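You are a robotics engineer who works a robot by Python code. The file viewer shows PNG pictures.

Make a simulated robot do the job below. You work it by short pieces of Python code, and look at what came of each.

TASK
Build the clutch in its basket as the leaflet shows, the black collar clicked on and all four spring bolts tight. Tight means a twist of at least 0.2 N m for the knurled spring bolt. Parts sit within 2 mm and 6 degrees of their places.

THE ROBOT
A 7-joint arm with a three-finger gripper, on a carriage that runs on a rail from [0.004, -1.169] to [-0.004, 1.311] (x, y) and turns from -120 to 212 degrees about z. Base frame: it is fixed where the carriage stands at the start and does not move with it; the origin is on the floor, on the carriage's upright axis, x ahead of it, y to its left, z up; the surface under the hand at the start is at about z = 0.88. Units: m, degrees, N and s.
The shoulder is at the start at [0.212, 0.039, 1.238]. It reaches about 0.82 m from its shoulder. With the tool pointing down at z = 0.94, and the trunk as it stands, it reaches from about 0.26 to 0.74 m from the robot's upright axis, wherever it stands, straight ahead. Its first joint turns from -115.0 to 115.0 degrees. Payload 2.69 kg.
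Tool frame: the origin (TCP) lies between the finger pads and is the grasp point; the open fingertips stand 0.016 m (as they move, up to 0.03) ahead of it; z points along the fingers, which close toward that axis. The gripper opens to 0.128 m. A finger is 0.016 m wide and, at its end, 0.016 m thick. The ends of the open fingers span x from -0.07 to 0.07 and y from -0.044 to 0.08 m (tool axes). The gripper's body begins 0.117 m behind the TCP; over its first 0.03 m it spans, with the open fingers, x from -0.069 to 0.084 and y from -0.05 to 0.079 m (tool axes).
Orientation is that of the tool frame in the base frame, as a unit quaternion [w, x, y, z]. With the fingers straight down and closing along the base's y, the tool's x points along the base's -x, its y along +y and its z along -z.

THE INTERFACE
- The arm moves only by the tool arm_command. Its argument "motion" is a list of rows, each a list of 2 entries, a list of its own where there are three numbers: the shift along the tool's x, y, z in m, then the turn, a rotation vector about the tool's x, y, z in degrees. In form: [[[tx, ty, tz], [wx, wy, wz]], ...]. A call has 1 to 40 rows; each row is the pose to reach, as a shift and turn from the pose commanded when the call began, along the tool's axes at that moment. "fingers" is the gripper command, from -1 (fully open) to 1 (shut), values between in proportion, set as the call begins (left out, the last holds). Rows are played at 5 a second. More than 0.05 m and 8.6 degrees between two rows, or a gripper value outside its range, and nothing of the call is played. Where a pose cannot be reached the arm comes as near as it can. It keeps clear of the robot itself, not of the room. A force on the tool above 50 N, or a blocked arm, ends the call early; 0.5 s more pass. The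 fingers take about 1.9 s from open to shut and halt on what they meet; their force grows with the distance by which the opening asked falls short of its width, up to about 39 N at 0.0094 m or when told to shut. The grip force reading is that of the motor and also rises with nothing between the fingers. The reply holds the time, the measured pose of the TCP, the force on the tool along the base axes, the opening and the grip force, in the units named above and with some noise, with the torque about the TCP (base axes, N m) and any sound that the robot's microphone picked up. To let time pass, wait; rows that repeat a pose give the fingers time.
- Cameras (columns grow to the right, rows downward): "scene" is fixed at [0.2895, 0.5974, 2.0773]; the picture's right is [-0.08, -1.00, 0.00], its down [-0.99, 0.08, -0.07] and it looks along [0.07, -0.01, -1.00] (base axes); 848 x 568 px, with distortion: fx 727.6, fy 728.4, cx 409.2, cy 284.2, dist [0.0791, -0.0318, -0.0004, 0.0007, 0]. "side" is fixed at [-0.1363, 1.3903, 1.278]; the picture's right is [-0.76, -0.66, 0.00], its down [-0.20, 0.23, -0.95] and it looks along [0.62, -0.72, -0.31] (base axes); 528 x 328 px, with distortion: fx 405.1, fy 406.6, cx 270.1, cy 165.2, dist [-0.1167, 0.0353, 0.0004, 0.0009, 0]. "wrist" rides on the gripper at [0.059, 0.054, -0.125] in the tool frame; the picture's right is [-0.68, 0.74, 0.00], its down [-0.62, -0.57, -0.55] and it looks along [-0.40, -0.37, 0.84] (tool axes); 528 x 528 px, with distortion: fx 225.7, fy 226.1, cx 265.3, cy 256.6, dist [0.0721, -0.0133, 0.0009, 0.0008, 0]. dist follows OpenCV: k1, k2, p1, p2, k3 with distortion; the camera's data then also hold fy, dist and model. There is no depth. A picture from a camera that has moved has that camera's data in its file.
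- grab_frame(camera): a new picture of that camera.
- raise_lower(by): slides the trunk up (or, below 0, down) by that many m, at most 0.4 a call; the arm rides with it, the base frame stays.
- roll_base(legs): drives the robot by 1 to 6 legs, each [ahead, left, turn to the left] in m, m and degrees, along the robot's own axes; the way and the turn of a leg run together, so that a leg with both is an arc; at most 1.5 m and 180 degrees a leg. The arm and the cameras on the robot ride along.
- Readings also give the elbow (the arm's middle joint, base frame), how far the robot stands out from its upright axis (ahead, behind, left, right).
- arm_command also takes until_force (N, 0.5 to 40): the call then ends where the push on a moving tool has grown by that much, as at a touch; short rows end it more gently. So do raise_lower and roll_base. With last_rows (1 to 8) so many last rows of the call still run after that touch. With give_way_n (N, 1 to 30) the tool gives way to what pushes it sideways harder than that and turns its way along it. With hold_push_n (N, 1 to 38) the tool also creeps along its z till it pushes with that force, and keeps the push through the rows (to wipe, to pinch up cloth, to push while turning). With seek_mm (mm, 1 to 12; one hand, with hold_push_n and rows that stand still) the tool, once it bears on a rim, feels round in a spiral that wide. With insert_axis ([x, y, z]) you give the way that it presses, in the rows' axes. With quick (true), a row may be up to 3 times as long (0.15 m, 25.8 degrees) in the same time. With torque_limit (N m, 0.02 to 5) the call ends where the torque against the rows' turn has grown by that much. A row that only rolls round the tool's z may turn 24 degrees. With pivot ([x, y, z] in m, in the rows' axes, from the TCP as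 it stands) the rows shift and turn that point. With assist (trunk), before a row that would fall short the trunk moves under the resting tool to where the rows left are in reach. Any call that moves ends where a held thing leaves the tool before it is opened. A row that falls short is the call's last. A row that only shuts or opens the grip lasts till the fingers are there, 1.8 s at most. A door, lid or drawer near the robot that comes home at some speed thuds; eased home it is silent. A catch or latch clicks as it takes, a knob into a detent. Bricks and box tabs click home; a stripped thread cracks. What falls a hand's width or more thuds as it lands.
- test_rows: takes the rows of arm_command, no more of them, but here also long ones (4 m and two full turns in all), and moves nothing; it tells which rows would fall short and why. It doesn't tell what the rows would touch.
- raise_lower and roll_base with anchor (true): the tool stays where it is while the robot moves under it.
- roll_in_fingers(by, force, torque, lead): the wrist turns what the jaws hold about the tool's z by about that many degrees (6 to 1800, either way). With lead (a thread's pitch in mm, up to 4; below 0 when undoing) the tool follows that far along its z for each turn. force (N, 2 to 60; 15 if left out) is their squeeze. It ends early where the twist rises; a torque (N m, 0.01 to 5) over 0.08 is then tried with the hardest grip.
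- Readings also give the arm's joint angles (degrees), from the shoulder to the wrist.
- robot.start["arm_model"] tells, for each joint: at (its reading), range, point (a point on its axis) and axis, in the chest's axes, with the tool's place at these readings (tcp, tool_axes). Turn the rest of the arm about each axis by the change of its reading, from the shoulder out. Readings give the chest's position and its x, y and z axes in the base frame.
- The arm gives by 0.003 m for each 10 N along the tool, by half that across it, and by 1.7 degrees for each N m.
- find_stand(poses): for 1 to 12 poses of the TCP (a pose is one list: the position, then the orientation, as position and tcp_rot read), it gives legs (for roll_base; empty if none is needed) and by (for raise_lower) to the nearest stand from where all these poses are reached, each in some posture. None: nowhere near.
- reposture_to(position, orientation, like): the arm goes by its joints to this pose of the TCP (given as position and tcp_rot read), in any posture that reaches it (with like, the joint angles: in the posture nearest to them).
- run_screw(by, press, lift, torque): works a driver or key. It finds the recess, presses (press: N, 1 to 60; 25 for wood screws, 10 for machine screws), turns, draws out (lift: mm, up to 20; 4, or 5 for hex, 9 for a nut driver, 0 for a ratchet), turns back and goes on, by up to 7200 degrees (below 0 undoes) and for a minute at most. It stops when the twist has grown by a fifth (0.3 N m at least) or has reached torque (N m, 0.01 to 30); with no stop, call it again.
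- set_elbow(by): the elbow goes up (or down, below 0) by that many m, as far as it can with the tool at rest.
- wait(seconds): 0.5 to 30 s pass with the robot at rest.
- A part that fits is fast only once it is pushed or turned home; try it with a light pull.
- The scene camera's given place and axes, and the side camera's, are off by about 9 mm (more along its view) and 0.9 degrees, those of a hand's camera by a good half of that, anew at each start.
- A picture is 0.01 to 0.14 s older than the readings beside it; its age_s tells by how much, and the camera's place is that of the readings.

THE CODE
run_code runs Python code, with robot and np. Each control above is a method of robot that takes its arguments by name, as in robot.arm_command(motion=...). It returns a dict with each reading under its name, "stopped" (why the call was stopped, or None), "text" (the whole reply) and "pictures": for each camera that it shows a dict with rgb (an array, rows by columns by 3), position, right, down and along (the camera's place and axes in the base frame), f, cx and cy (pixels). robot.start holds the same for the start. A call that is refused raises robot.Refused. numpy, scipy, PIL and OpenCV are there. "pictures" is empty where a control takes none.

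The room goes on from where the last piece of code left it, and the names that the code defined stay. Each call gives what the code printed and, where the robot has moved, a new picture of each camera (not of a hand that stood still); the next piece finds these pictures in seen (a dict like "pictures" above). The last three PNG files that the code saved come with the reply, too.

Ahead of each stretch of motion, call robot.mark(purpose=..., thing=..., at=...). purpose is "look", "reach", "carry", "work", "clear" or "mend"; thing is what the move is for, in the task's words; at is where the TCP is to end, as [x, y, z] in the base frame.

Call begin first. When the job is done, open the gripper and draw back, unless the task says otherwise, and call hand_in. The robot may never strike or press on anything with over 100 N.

Request:
begin()

```text
The code runs in /workdir/runs/start0.
time: 0.0
position: [0.5628, 0.1809, 1.1794]
tcp_rot: [0.001, 0.001, 1.0, 0.0]
contact_force: [-0.1, 0.8, -0.2]
moment: [0.01, 0.03, 0.05]
width: 0.1279
finger_force: 0.1
joint angles: [-14.3, -7.6, 23.8, 86.3, -23.8, 82.9, -1.9]
elbow: [0.3507, 0.0943, 1.5066]
trunk travel left (down, up): [-0.875, 0.115]
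robot x, y, heading: [-0.004, -0.0007, -0.3]
stands out: [0.644, 0.219, 1.522, 1.379]
chest position: [-0.0011, -0.0001, 1.2584]
chest axes: [[1.0, 0.0, 0.0], [0.0, 1.0, 0.0], [0.0, 0.0, 1.0]]
at 0 s; pictures: scene, wrist, side
```

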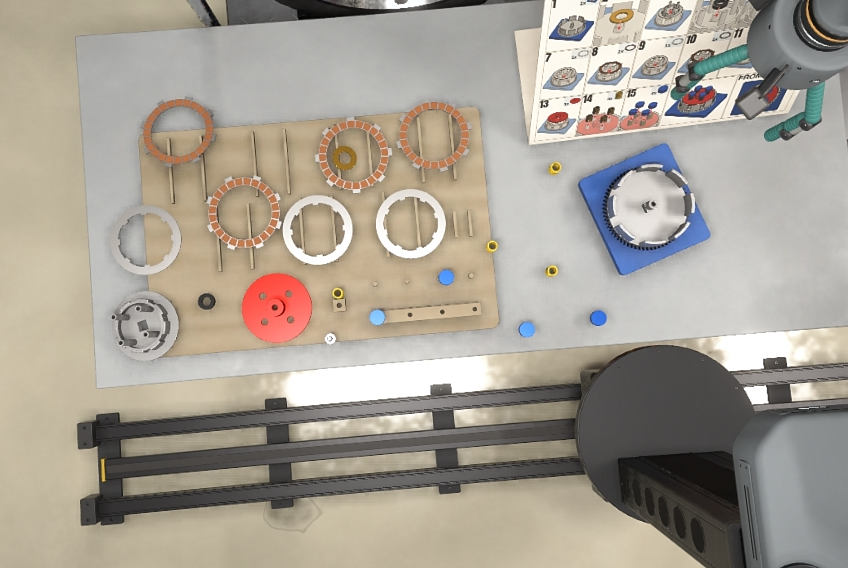

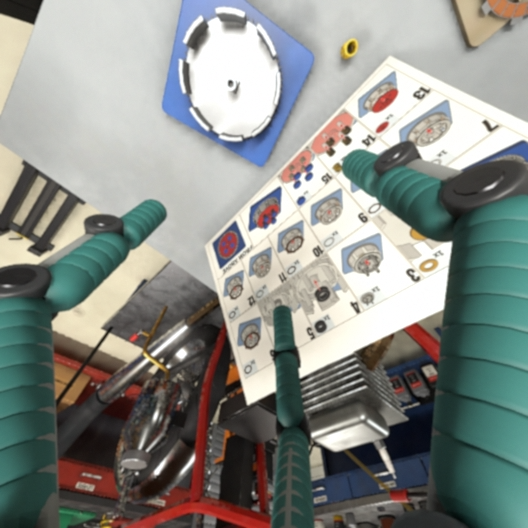

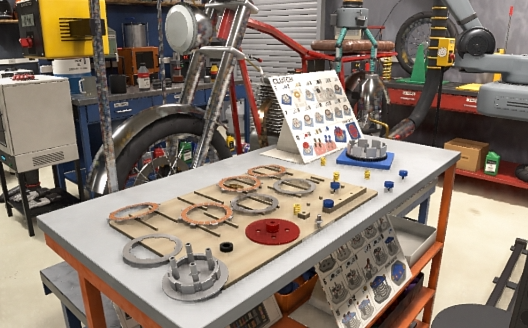

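```python
import cv2, os
from PIL import Image
print(robot.start.keys())
print(robot.start['text'] if 'text' in robot.start else '')
print(robot.start['arm_model'])
P=robot.start['pictures']
for k,v in P.items():
    print(k,{a:(b if a!='rgb' else b.shape) for a,b in v.items()})
def crop(img,x0,y0,x1,y1,s,name,rot=0):
    im=Image.fromarray(img[y0:y1,x0:x1]).resize((int((x1-x0)*s),int((y1-y0)*s)),Image.LANCZOS)
    if rot: im=im.rotate(rot,expand=True,resample=Image.BICUBIC)
    im.save(name)
crop(P['scene']['rgb'],500,0,848,170,4,'a.png')
crop(P['wrist']['rgb'],190,40,528,420,3,'b.png',rot=180)
crop(P['side']['rgb'],250,50,420,200,6,'c.png')
print(os.getcwd(), os.listdir('.'))
```

```text
dict_keys(['stopped', 'text', 'time', 'position', 'tcp_rot', 'contact_force', 'moment', 'width', 'finger_force', 'joint angles', 'elbow', 'trunk travel left (down, up)', 'robot x, y, heading', 'stands out', 'chest position', 'chest axes', 'pictures', 'arm_model'])
time: 0.0
position: [0.5628, 0.1809, 1.1794]
tcp_rot: [0.001, 0.001, 1.0, 0.0]
contact_force: [-0.1, 0.8, -0.2]
moment: [0.01, 0.03, 0.05]
width: 0.1279
finger_force: 0.1
joint angles: [-14.3, -7.6, 23.8, 86.3, -23.8, 82.9, -1.9]
elbow: [0.3507, 0.0943, 1.5066]
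trunk travel left (down, up): [-0.875, 0.115]
robot x, y, heading: [-0.004, -0.0007, -0.3]
stands out: [0.644, 0.219, 1.522, 1.379]
chest position: [-0.0011, -0.0001, 1.2584]
chest axes: [[1.0, 0.0, 0.0], [0.0, 1.0, 0.0], [0.0, 0.0, 1.0]]
{'at': [-14.3, -7.61, 23.79, 86.26, -23.83, 82.9, -1.91], 'range': [[-112.0, 112.0], [-135.0, 135.0], [-18.0, 155.0], [2.0, 147.0], [-164.0, 164.0], [-164.0, 164.0], [-172.0, 172.0]], 'point': [[0.06, 0.0, -0.1], [0.2121, 0.0388, -0.02], [0.2121, 0.0388, 0.0], [0.3494, 0.094, 0.2486], [0.4256, 0.1247, 0.2561], [0.5637, 0.1803, 0.2017], [0.5637, 0.1803, 0.1317]], 'axis': [[0.0, 0.0, -1.0], [0.0, 0.0, -1.0], [-0.3733, 0.9277, 0.0], [-0.3733, 0.9277, 0.0], [0.8715, 0.3507, -0.3428], [0.0289, 0.8655, -0.5002], [0.0, 0.0, -1.0]], 'slides': [False, False, False, False, False, False, False], 'tcp': [0.5637, 0.1803, -0.0783], 'tool_axes': [[-1.0, 0.0001, 0.0], [0.0001, 1.0, 0.0], [0.0, 0.0, -1.0]]}
scene {'position': array([0.2895, 0.5974, 2.0773]), 'right': array([-0.0769, -0.997 ,  0.    ]), 'down': array([-0.9946,  0.0768, -0.0701]), 'along': array([ 0.0698, -0.0054, -0.9975]), 'f': 727.6, 'cx': 409.2, 'cy': 284.2, 'fy': 728.4, 'dist': array([ 0.0791, -0.0318, -0.0004,  0.0007,  0.    ]), 'model': 'radial', 'age_s': 0.085, 'rgb': (568, 848, 3)}
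wrist {'position': array([0.5057, 0.2339, 1.3047]), 'right': array([ 0.6755,  0.7373, -0.0012]), 'down': array([ 0.617 , -0.5645,  0.5484]), 'along': array([ 0.4037, -0.3712, -0.8362]), 'f': 225.7, 'cx': 265.3, 'cy': 256.6, 'fy': 226.1, 'dist': array([ 0.0721, -0.0133,  0.0009,  0.0008,  0.    ]), 'model': 'radial', 'age_s': 0.044, 'rgb': (528, 528, 3)}
side {'position': array([-0.1363,  1.3903,  1.278 ]), 'right': array([-0.7553, -0.6554,  0.    ]), 'down': array([-0.2001,  0.2306, -0.9522]), 'along': array([ 0.6241, -0.7192, -0.3054]), 'f': 405.1, 'cx': 270.1, 'cy': 165.2, 'fy': 406.6, 'dist': array([-0.1167,  0.0353,  0.0004,  0.0009,  0.    ]), 'model': 'radial', 'age_s': 0.108, 'rgb': (328, 528, 3)}
/workdir/runs/start0 ['now.json', '.link', '.new', 'a.png', '.mark', 'c.png', '.shown', 'printed.txt', 'pics', 'b.png']
at 0 s; pictures: a.png, b.png, c.png
```

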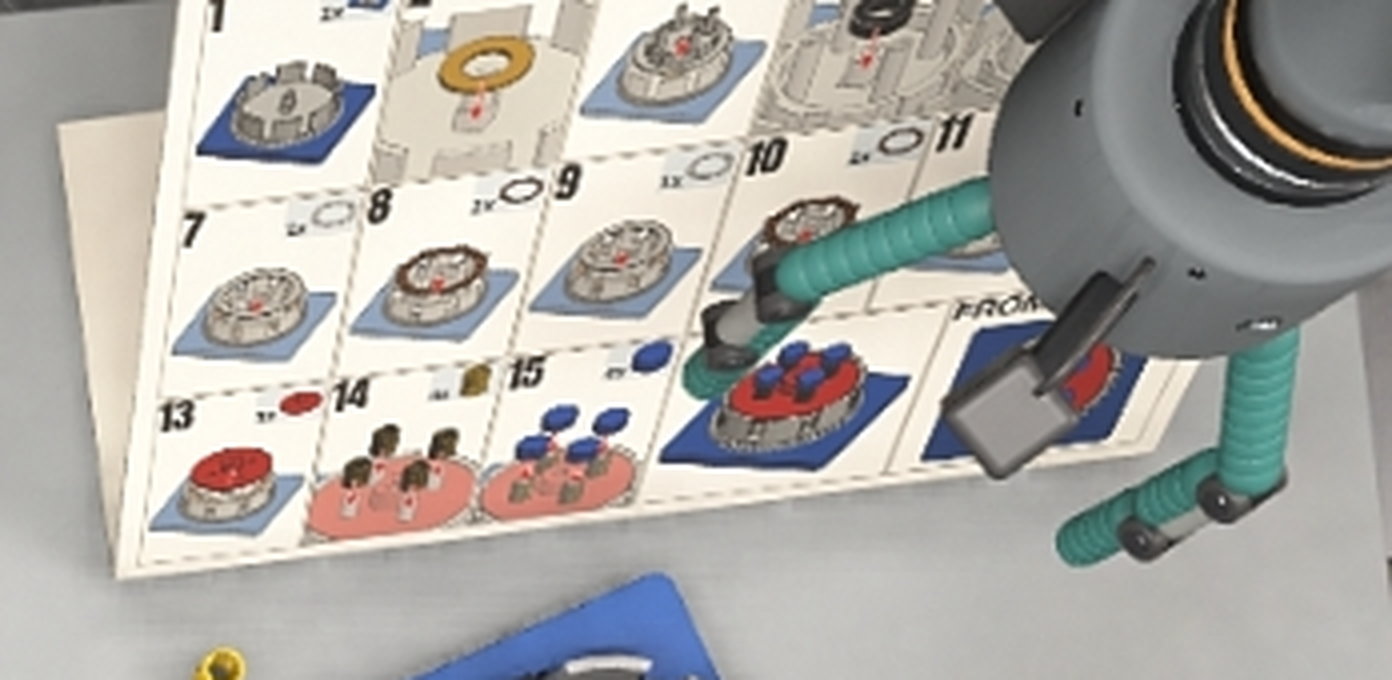

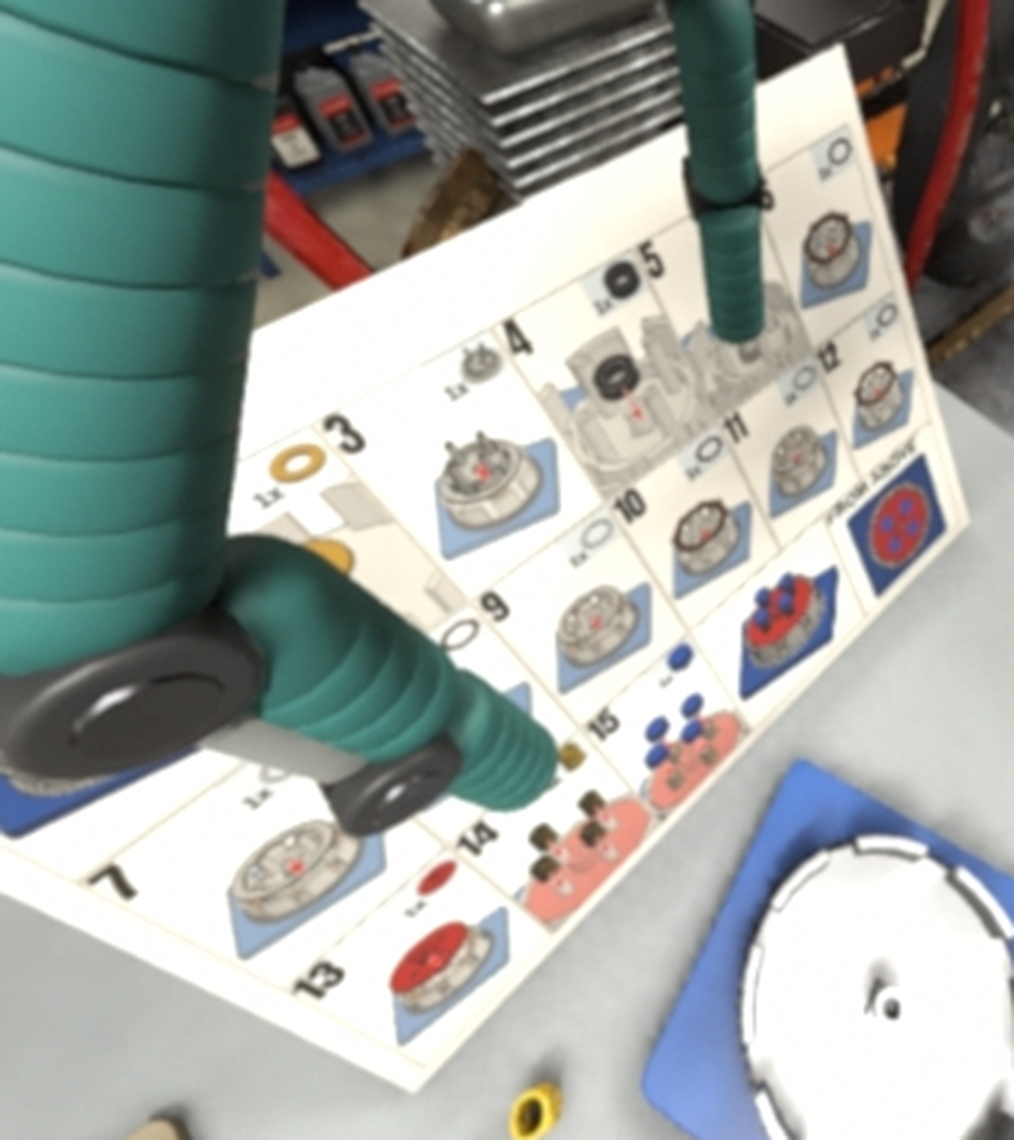

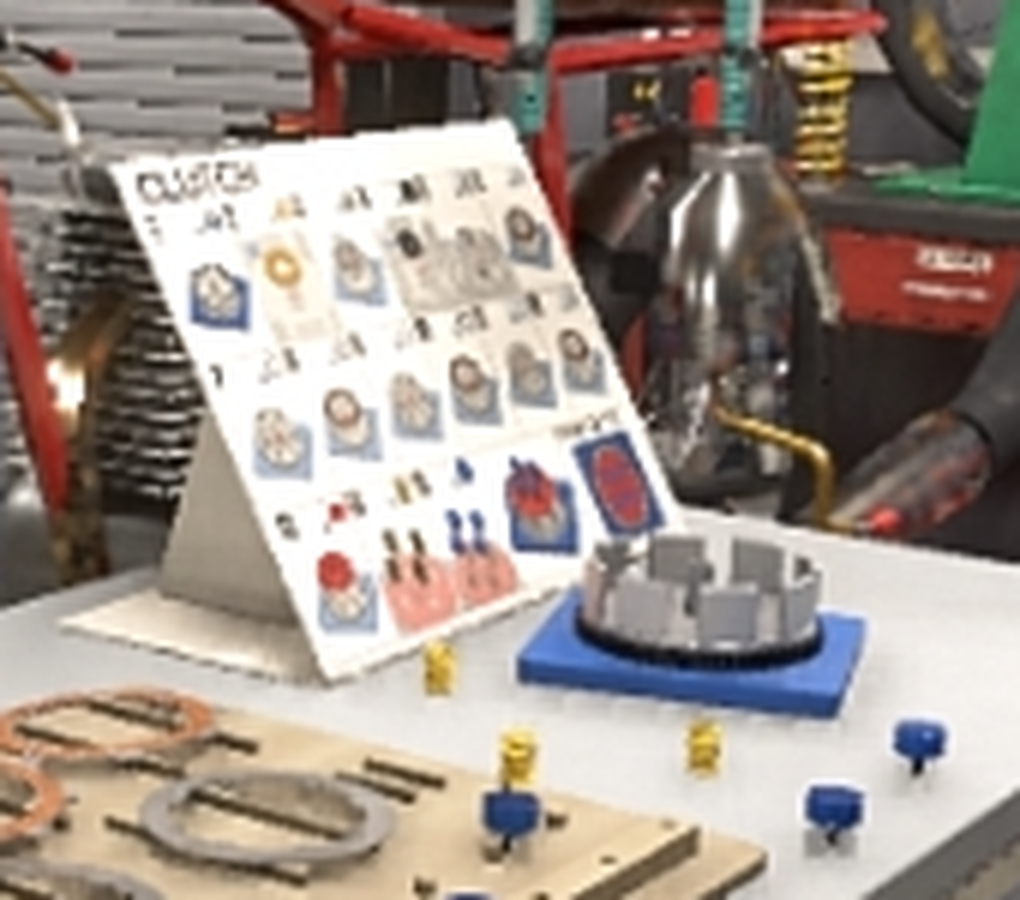

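```python
def avg(cam,n=8):
    L=[robot.grab_frame(camera=cam)['pictures'][cam] for i in range(n)]
    d=dict(L[-1]); d['rgb']=np.clip(np.mean([l['rgb'].astype(np.float32) for l in L],0)+0.5,0,255).astype(np.uint8)
    return d
S0=avg('scene'); D0=avg('side'); W0=avg('wrist')
crop(S0['rgb'],90,80,330,380,5,'a.png')
crop(S0['rgb'],290,80,530,380,5,'b.png')
crop(S0['rgb'],480,130,730,360,5,'c.png')
```

```text
at 0 s; pictures: a.png, b.png, c.png
```

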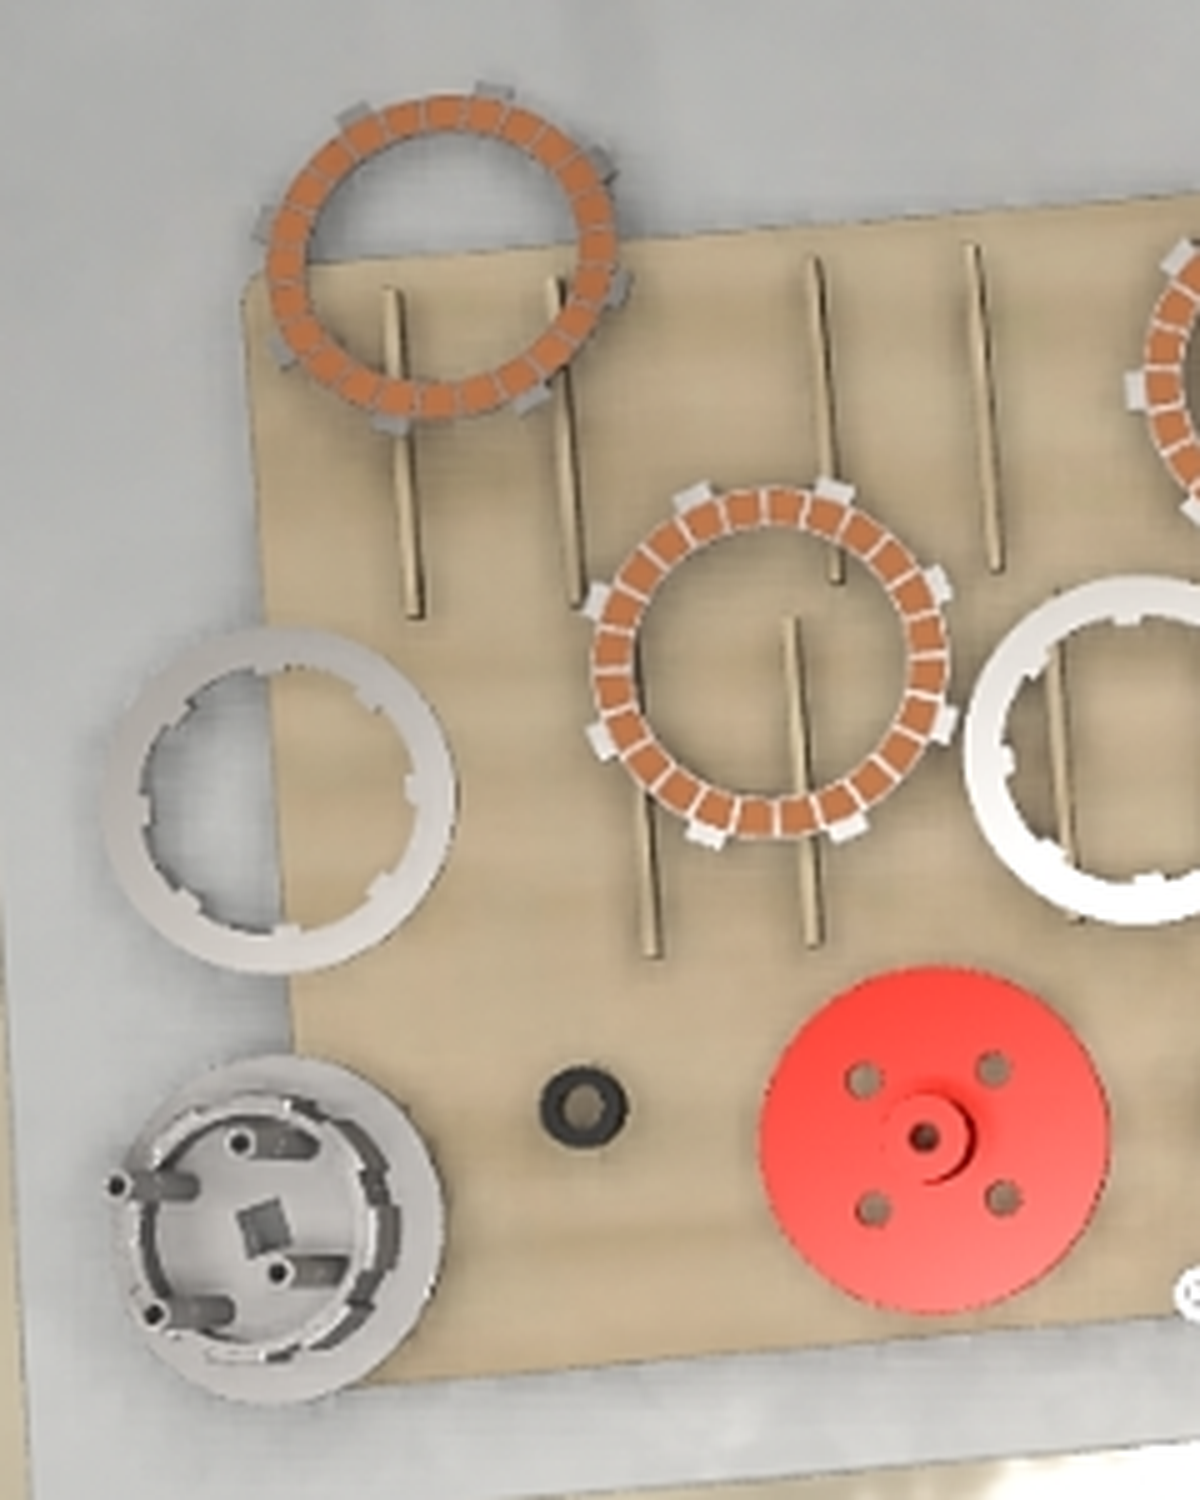

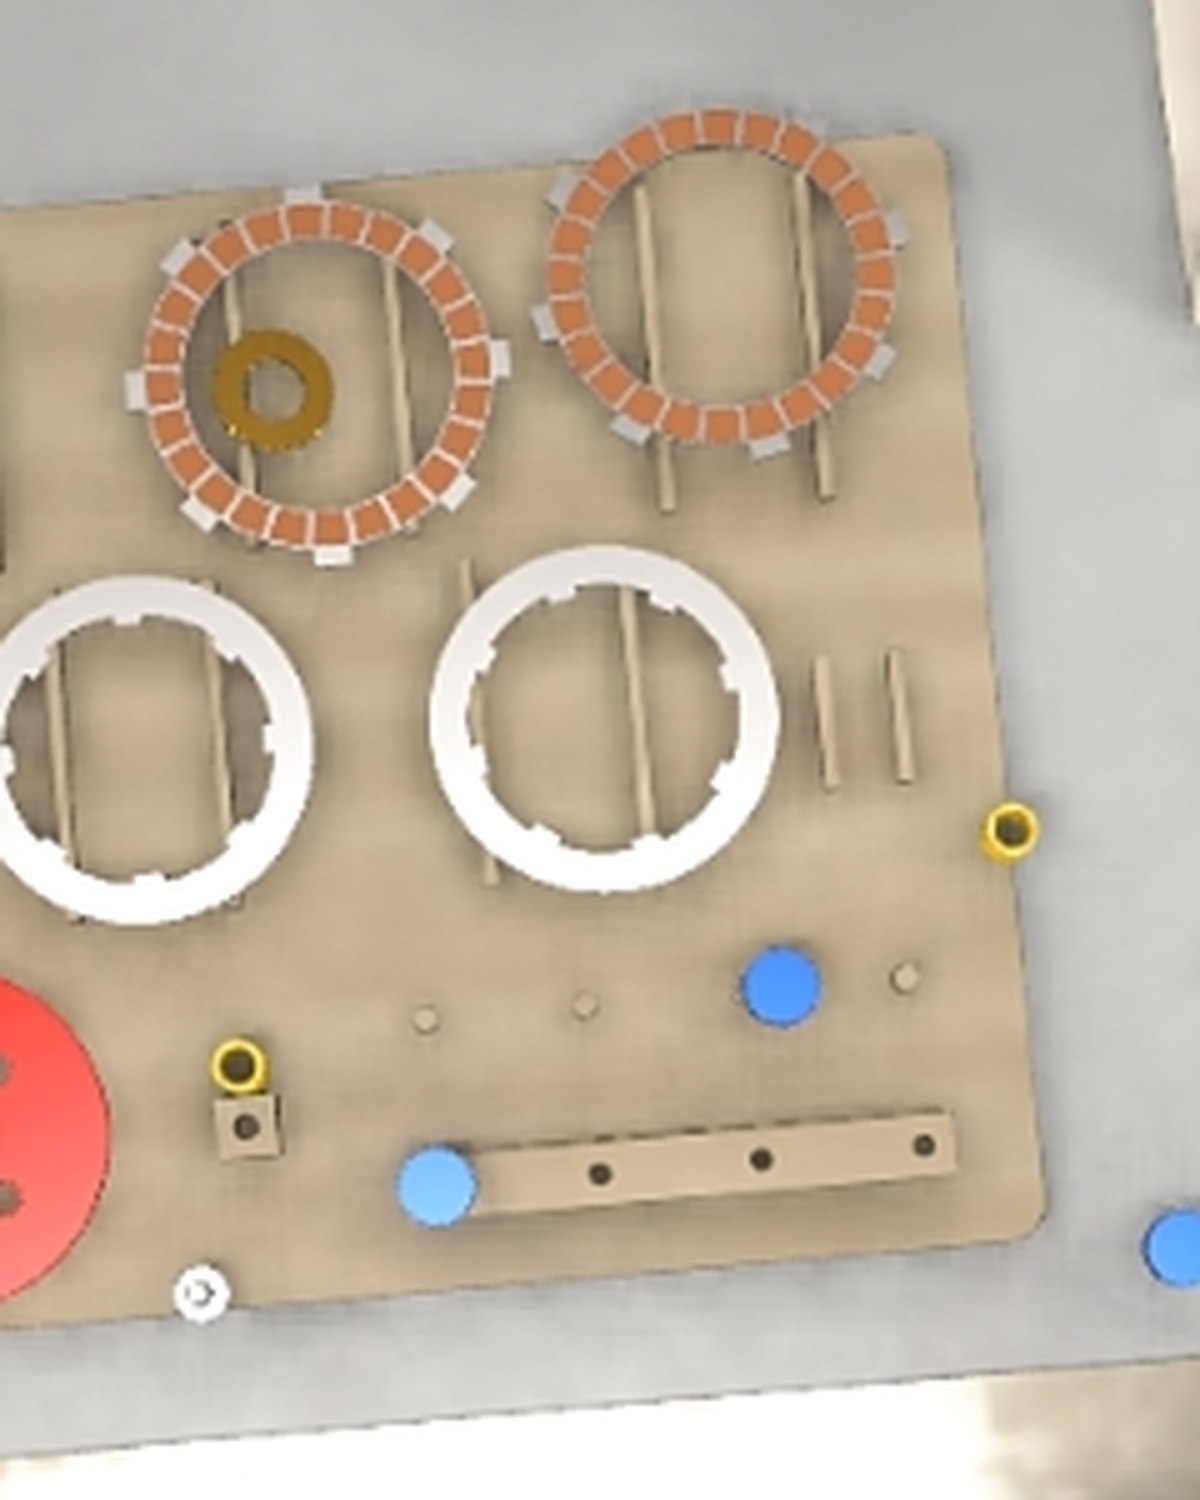

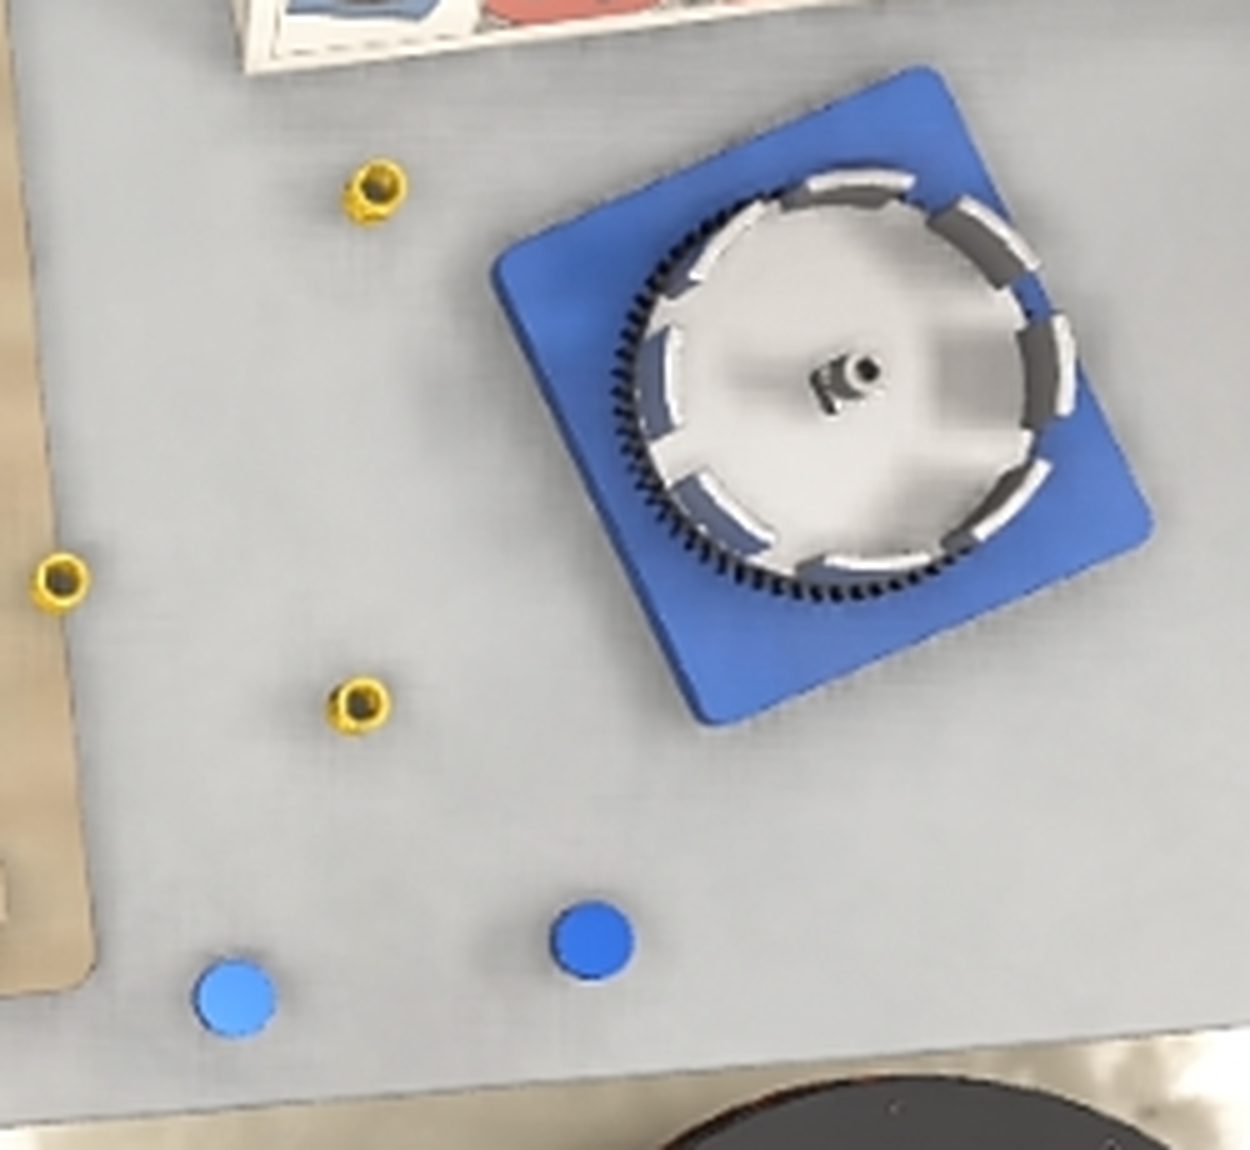

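```python
crop(D0['rgb'],90,180,270,315,7,'a.png')
crop(D0['rgb'],200,150,360,260,8,'b.png')
crop(D0['rgb'],290,120,430,230,9,'c.png')
```

```text
at 0 s; pictures: a.png, b.png, c.png
```

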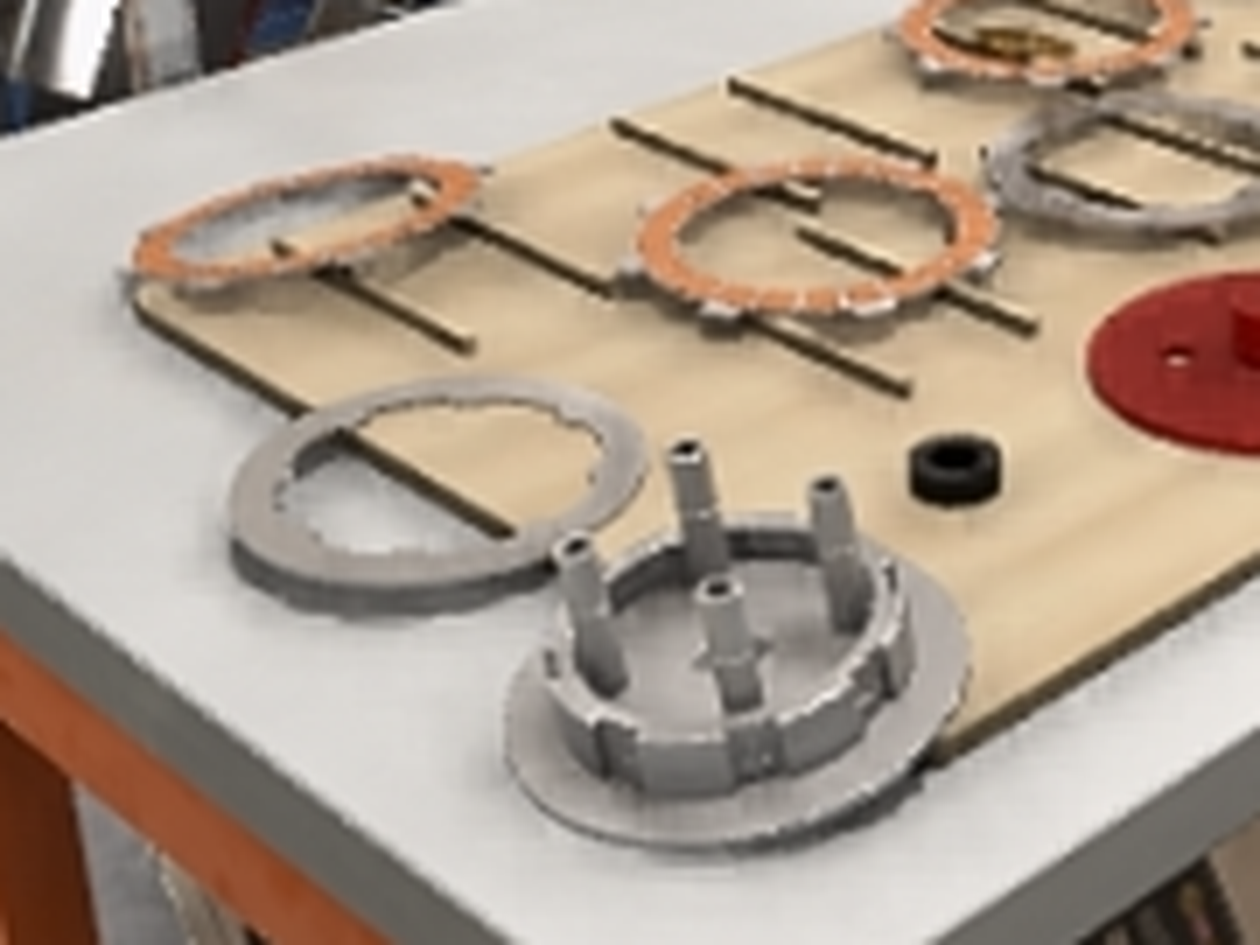

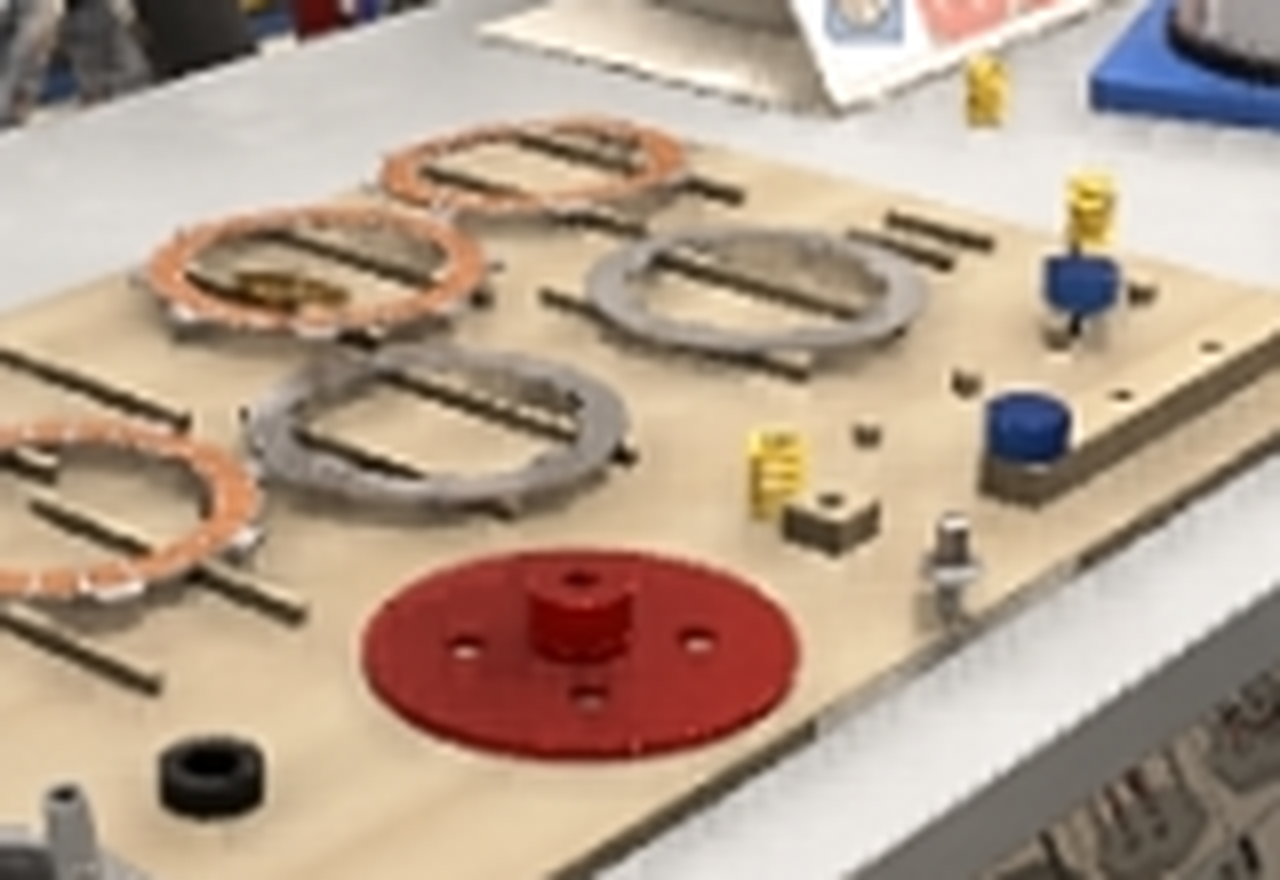

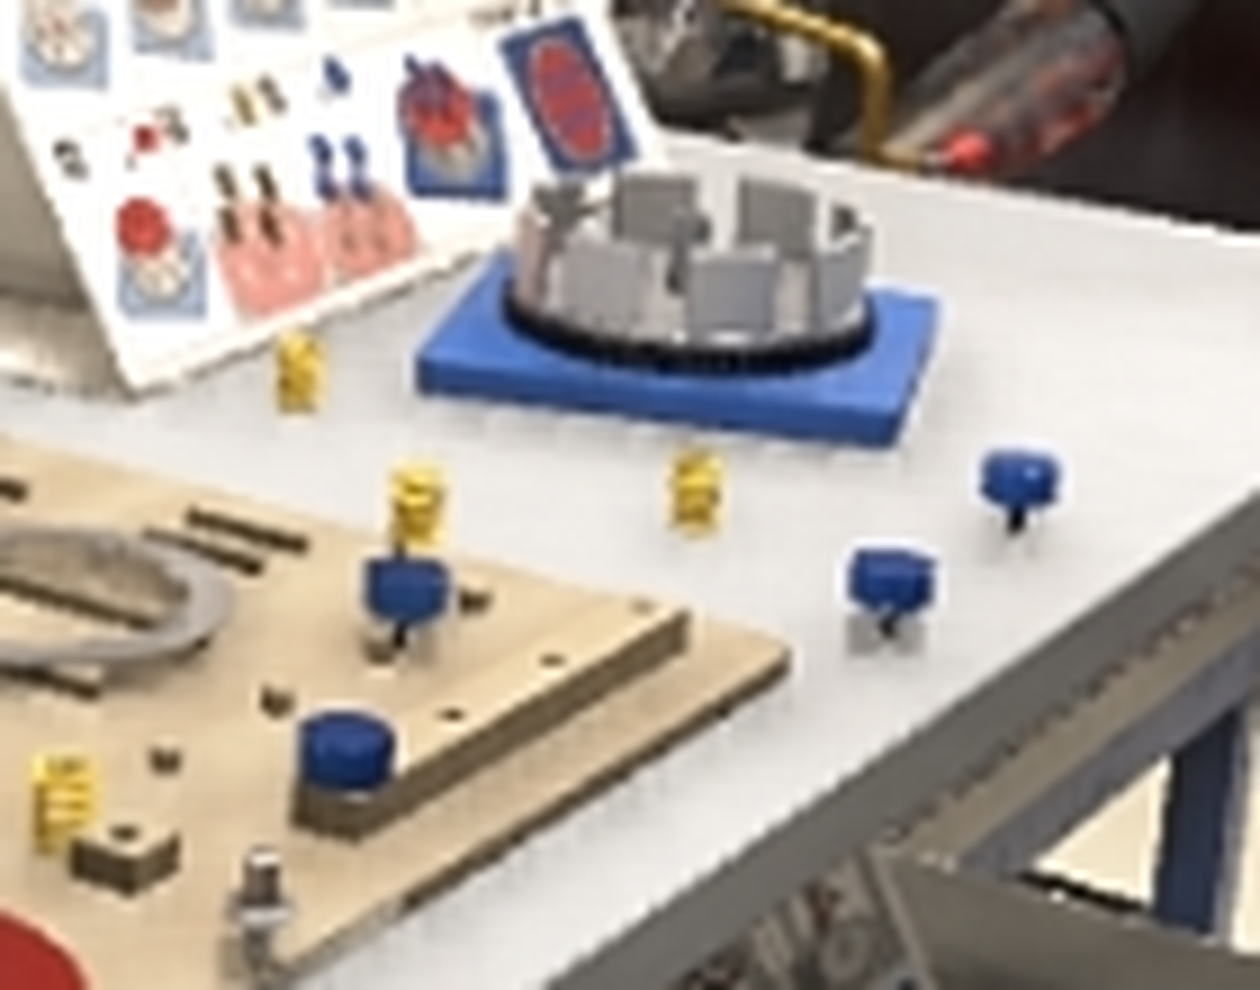

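```python
from scipy.spatial.transform import Rotation as Rot
from scipy.optimize import least_squares
import pickle
np.set_printoptions(precision=4,suppress=True,linewidth=160)
def orth(M):
    u,s,vt=np.linalg.svd(M); return u@vt
class Cam:
    def __init__(s,d,p=None,R=None):
        s.p=np.array(d['position'],float) if p is None else np.array(p,float)
        s.R=orth(np.array([d['right'],d['down'],d['along']],float).T) if R is None else R
        s.fx,s.fy,s.cx,s.cy,s.k=d['f'],d['fy'],d['cx'],d['cy'],np.array(d['dist'],float)
        s.d=d; s.img=d.get('rgb')
    def proj(s,X):
        X=np.asarray(X,float); Y=(X-s.p)@s.R
        x=Y[...,0]/Y[...,2]; y=Y[...,1]/Y[...,2]; r2=x*x+y*y; k=s.k
        g=1+k[0]*r2+k[1]*r2*r2+k[4]*r2**3
        xd=x*g+2*k[2]*x*y+k[3]*(r2+2*x*x); yd=y*g+k[2]*(r2+2*y*y)+2*k[3]*x*y
        return np.stack([s.fx*xd+s.cx,s.fy*yd+s.cy],-1)
    def ray(s,uv):
        uv=np.asarray(uv,float); xd=(uv[...,0]-s.cx)/s.fx; yd=(uv[...,1]-s.cy)/s.fy; x,y=xd.copy(),yd.copy(); k=s.k
        for i in range(30):
            r2=x*x+y*y; g=1+k[0]*r2+k[1]*r2*r2+k[4]*r2**3
            x=(xd-2*k[2]*x*y-k[3]*(r2+2*x*x))/g; y=(yd-k[2]*(r2+2*y*y)-2*k[3]*x*y)/g
        v=np.stack([x,y,np.ones_like(x)],-1)@s.R.T
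        return v/np.linalg.norm(v,axis=-1,keepdims=True)
    def onz(s,uv,z):
        v=s.ray(uv); return s.p+v*((z-s.p[2])/v[...,2])[...,None]
def tri(obs):
    A=np.zeros((3,3)); b=np.zeros(3)
    for c,uv in obs:
        v=c.ray(uv); M=np.eye(3)-np.outer(v,v); A+=M; b+=M@c.p
    X=np.linalg.solve(A,b); return X,[c.proj(X)-np.array(uv) for c,uv in obs]
cS,cD,cW=Cam(S0),Cam(D0),Cam(W0)
def px(x0,y0,s,u,v): return np.array([x0+(u+.5)/s-.5,y0+(v+.5)/s-.5])
sa=lambda u,v:px(90,80,5,u,v); sb=lambda u,v:px(290,80,5,u,v); sc=lambda u,v:px(480,130,5,u,v)
da=lambda u,v:px(90,180,7,u,v); db=lambda u,v:px(200,150,8,u,v); dc=lambda u,v:px(290,120,9,u,v)
M={'post1':(sa(239,1142),da(686,449)),'post2':(sa(117,1185),da(574,545)),'post3':(sa(153,1313),da(719,588)),'post4':(sa(277,1272),da(825,485)),
'collar':(sa(582,1107),da(955,457)),'redtop':(sa(925,1137),db(579,578)),'blk':(sb(245,1127),db(832,500)),'h2':(sb(600,1174),dc(453,714)),'h3':(sb(761,1160),dc(553,660)),'h4':(sb(924,1145),dc(642,606)),
'pusher':(sb(199,1293),db(953,521)),'b1':(sb(436,1186),db(1028,409)),'b2':(sb(782,985),dc(406,567)),'b3':(sc(234,998),dc(892,559)),'b4':(sc(594,941),dc(1021,460)),
's1':(sb(238,1065),db(778,437)),'s2':(sb(1011,830),dc(419,472)),'s3':(sc(362,703),dc(696,458)),'s4':(sc(379,186),dc(299,340)),'leaf':(sc(246,75),dc(135,395)),
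'rail1':(sa(417,616),da(470,342)),'rail2':(sa(653,955),da(908,384)),'rail3':(sa(815,944),da(1033,322))}
for k,(a,b) in M.items():
    X,r=tri([(cS,a),(cD,b)]); print(k,X,np.round(r,1).ravel())
a=robot.grab_frame(camera='scene')['pictures']['scene']['rgb'].astype(float); b=robot.grab_frame(camera='scene')['pictures']['scene']['rgb'].astype(float)
print((a-b).std())
```

```text
post1 [0.368  1.0174 0.9401] [-2.5 -2.   2.7  0.7]
post2 [0.3583 1.0577 0.9347] [-3.  -2.1  3.2  0.8]
post3 [0.3177 1.0478 0.9356] [-2.6 -2.   3.   0.7]
post4 [0.3272 1.0075 0.9414] [-2.6 -2.1  3.   0.7]
collar [0.374  0.9236 0.8973] [-2.3 -2.1  2.5  0.5]
redtop [0.355  0.8114 0.9114] [-1.9 -2.2  2.2  0.4]
blk [0.3501 0.7095 0.9002] [-1.4 -1.8  1.6  0.2]
h2 [0.3258 0.5958 0.903 ] [-1.1 -1.6  1.3  0.1]
h3 [0.326  0.5434 0.9027] [-1.  -1.5  1.1  0.1]
h4 [0.3269 0.4907 0.9034] [-1.  -1.5  1.1  0.1]
pusher [0.298  0.7263 0.9152] [-1.4 -1.9  1.8  0.2]
b1 [0.3258 0.6484 0.9151] [-1.2 -1.7  1.5  0.2]
b2 [0.3812 0.5329 0.914 ] [-1.1 -1.6  1.2  0.1]
b3 [0.2872 0.4102 0.9051] [-0.8 -1.3  0.9  0. ]
b4 [0.2966 0.2942 0.9048] [-0.7 -1.2  0.8  0. ]
s1 [0.3696 0.7092 0.9137] [-1.5 -1.9  1.7  0.2]
s2 [0.4254 0.4555 0.9133] [-1.1 -1.6  1.1  0.1]
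s3 [0.3789 0.361  0.9043] [-0.9 -1.5  1.   0. ]
s4 [0.5462 0.3416 0.9065] [-1.2 -1.6  1.   0.1]
leaf [0.5914 0.3775 0.8852] [-1.2 -1.6  1.   0.1]
rail1 [0.5381 0.969  0.8937] [-2.8 -2.1  2.5  0.7]
rail2 [0.4214 0.8987 0.8935] [-2.  -1.9  2.1  0.5]
rail3 [0.4215 0.8466 0.894 ] [-2.3 -2.2  2.3  0.5]
1.0815057328258824
at 0 s; pictures: none, as the robot has not moved
```

```python
def Rdown(yaw):  # yaw: turn about base z (deg) from the start orientation
    return Rot.from_euler('z',yaw,degrees=True).as_matrix()@np.diag([-1.,1,-1])
def q_of(R):
    q=Rot.from_matrix(R).as_quat(); return [float(q[3]),float(q[0]),float(q[1]),float(q[2])]
def R_of(q): return Rot.from_quat([q[1],q[2],q[3],q[0]]).as_matrix()
for n,uv in {'F1':sa(441,256),'F2':sa(769,662),'F3':sb(318,374),'F4':sb(721,276),'S1':sa(281,800),'S2':sa(1138,749),'S3':sb(604,718),'washer':sb(274,390),'hub':sa(275,1228),'basket':sc(835,385)}.items():
    print(n,cS.onz(uv,0.895))
pts=[(0.48,0.2,0.92),(0.48,0.2,1.05),(0.65,0.96,0.9),(0.65,0.96,1.0),(0.34,1.03,0.92),(0.29,0.29,0.9),(0.29,0.73,0.9),(0.32,0.6,0.9)]
print(robot.find_stand(poses=[list(p)+q_of(Rdown(0)) for p in pts])['text'])
# rectify leaflet
def rect(cam,corners,W,H):
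    # corners in px: TL,TR,BR,BL -> homography in undistorted normalised coords
    v=cam.ray(np.array(corners,float))@cam.R; n=v[:,:2]/v[:,2:]
    Hm=cv2.getPerspectiveTransform(np.float32([[0,0],[W,0],[W,H],[0,H]]),np.float32(n))
    g=np.stack(list(np.meshgrid(np.arange(W),np.arange(H)))+[np.ones((H,W))],-1)@Hm.T
    g=g/g[...,2:]; uv=cam.proj(cam.p+g@cam.R.T).astype(np.float32)
    return cv2.remap(cam.img,uv[...,0],uv[...,1],cv2.INTER_LANCZOS4)
crop(W0['rgb'],190,40,528,420,3,'a.png')
crop(S0['rgb'],520,0,760,150,6,'b.png')
```

```text
F1 [0.6519 0.9493 0.895 ]
F2 [0.5108 0.8519 0.895 ]
F3 [0.5925 0.6664 0.895 ]
F4 [0.6148 0.5317 0.895 ]
S1 [0.4772 1.0111 0.895 ]
S2 [0.4733 0.7341 0.895 ]
S3 [0.4719 0.5814 0.895 ]
washer [0.5883 0.6812 0.895 ]
hub [0.3392 1.0203 0.895 ]
basket [0.4685 0.1965 0.895 ]
legs: None
by: None
at 0 s; pictures: scene, wrist, side, a.png, b.png
```

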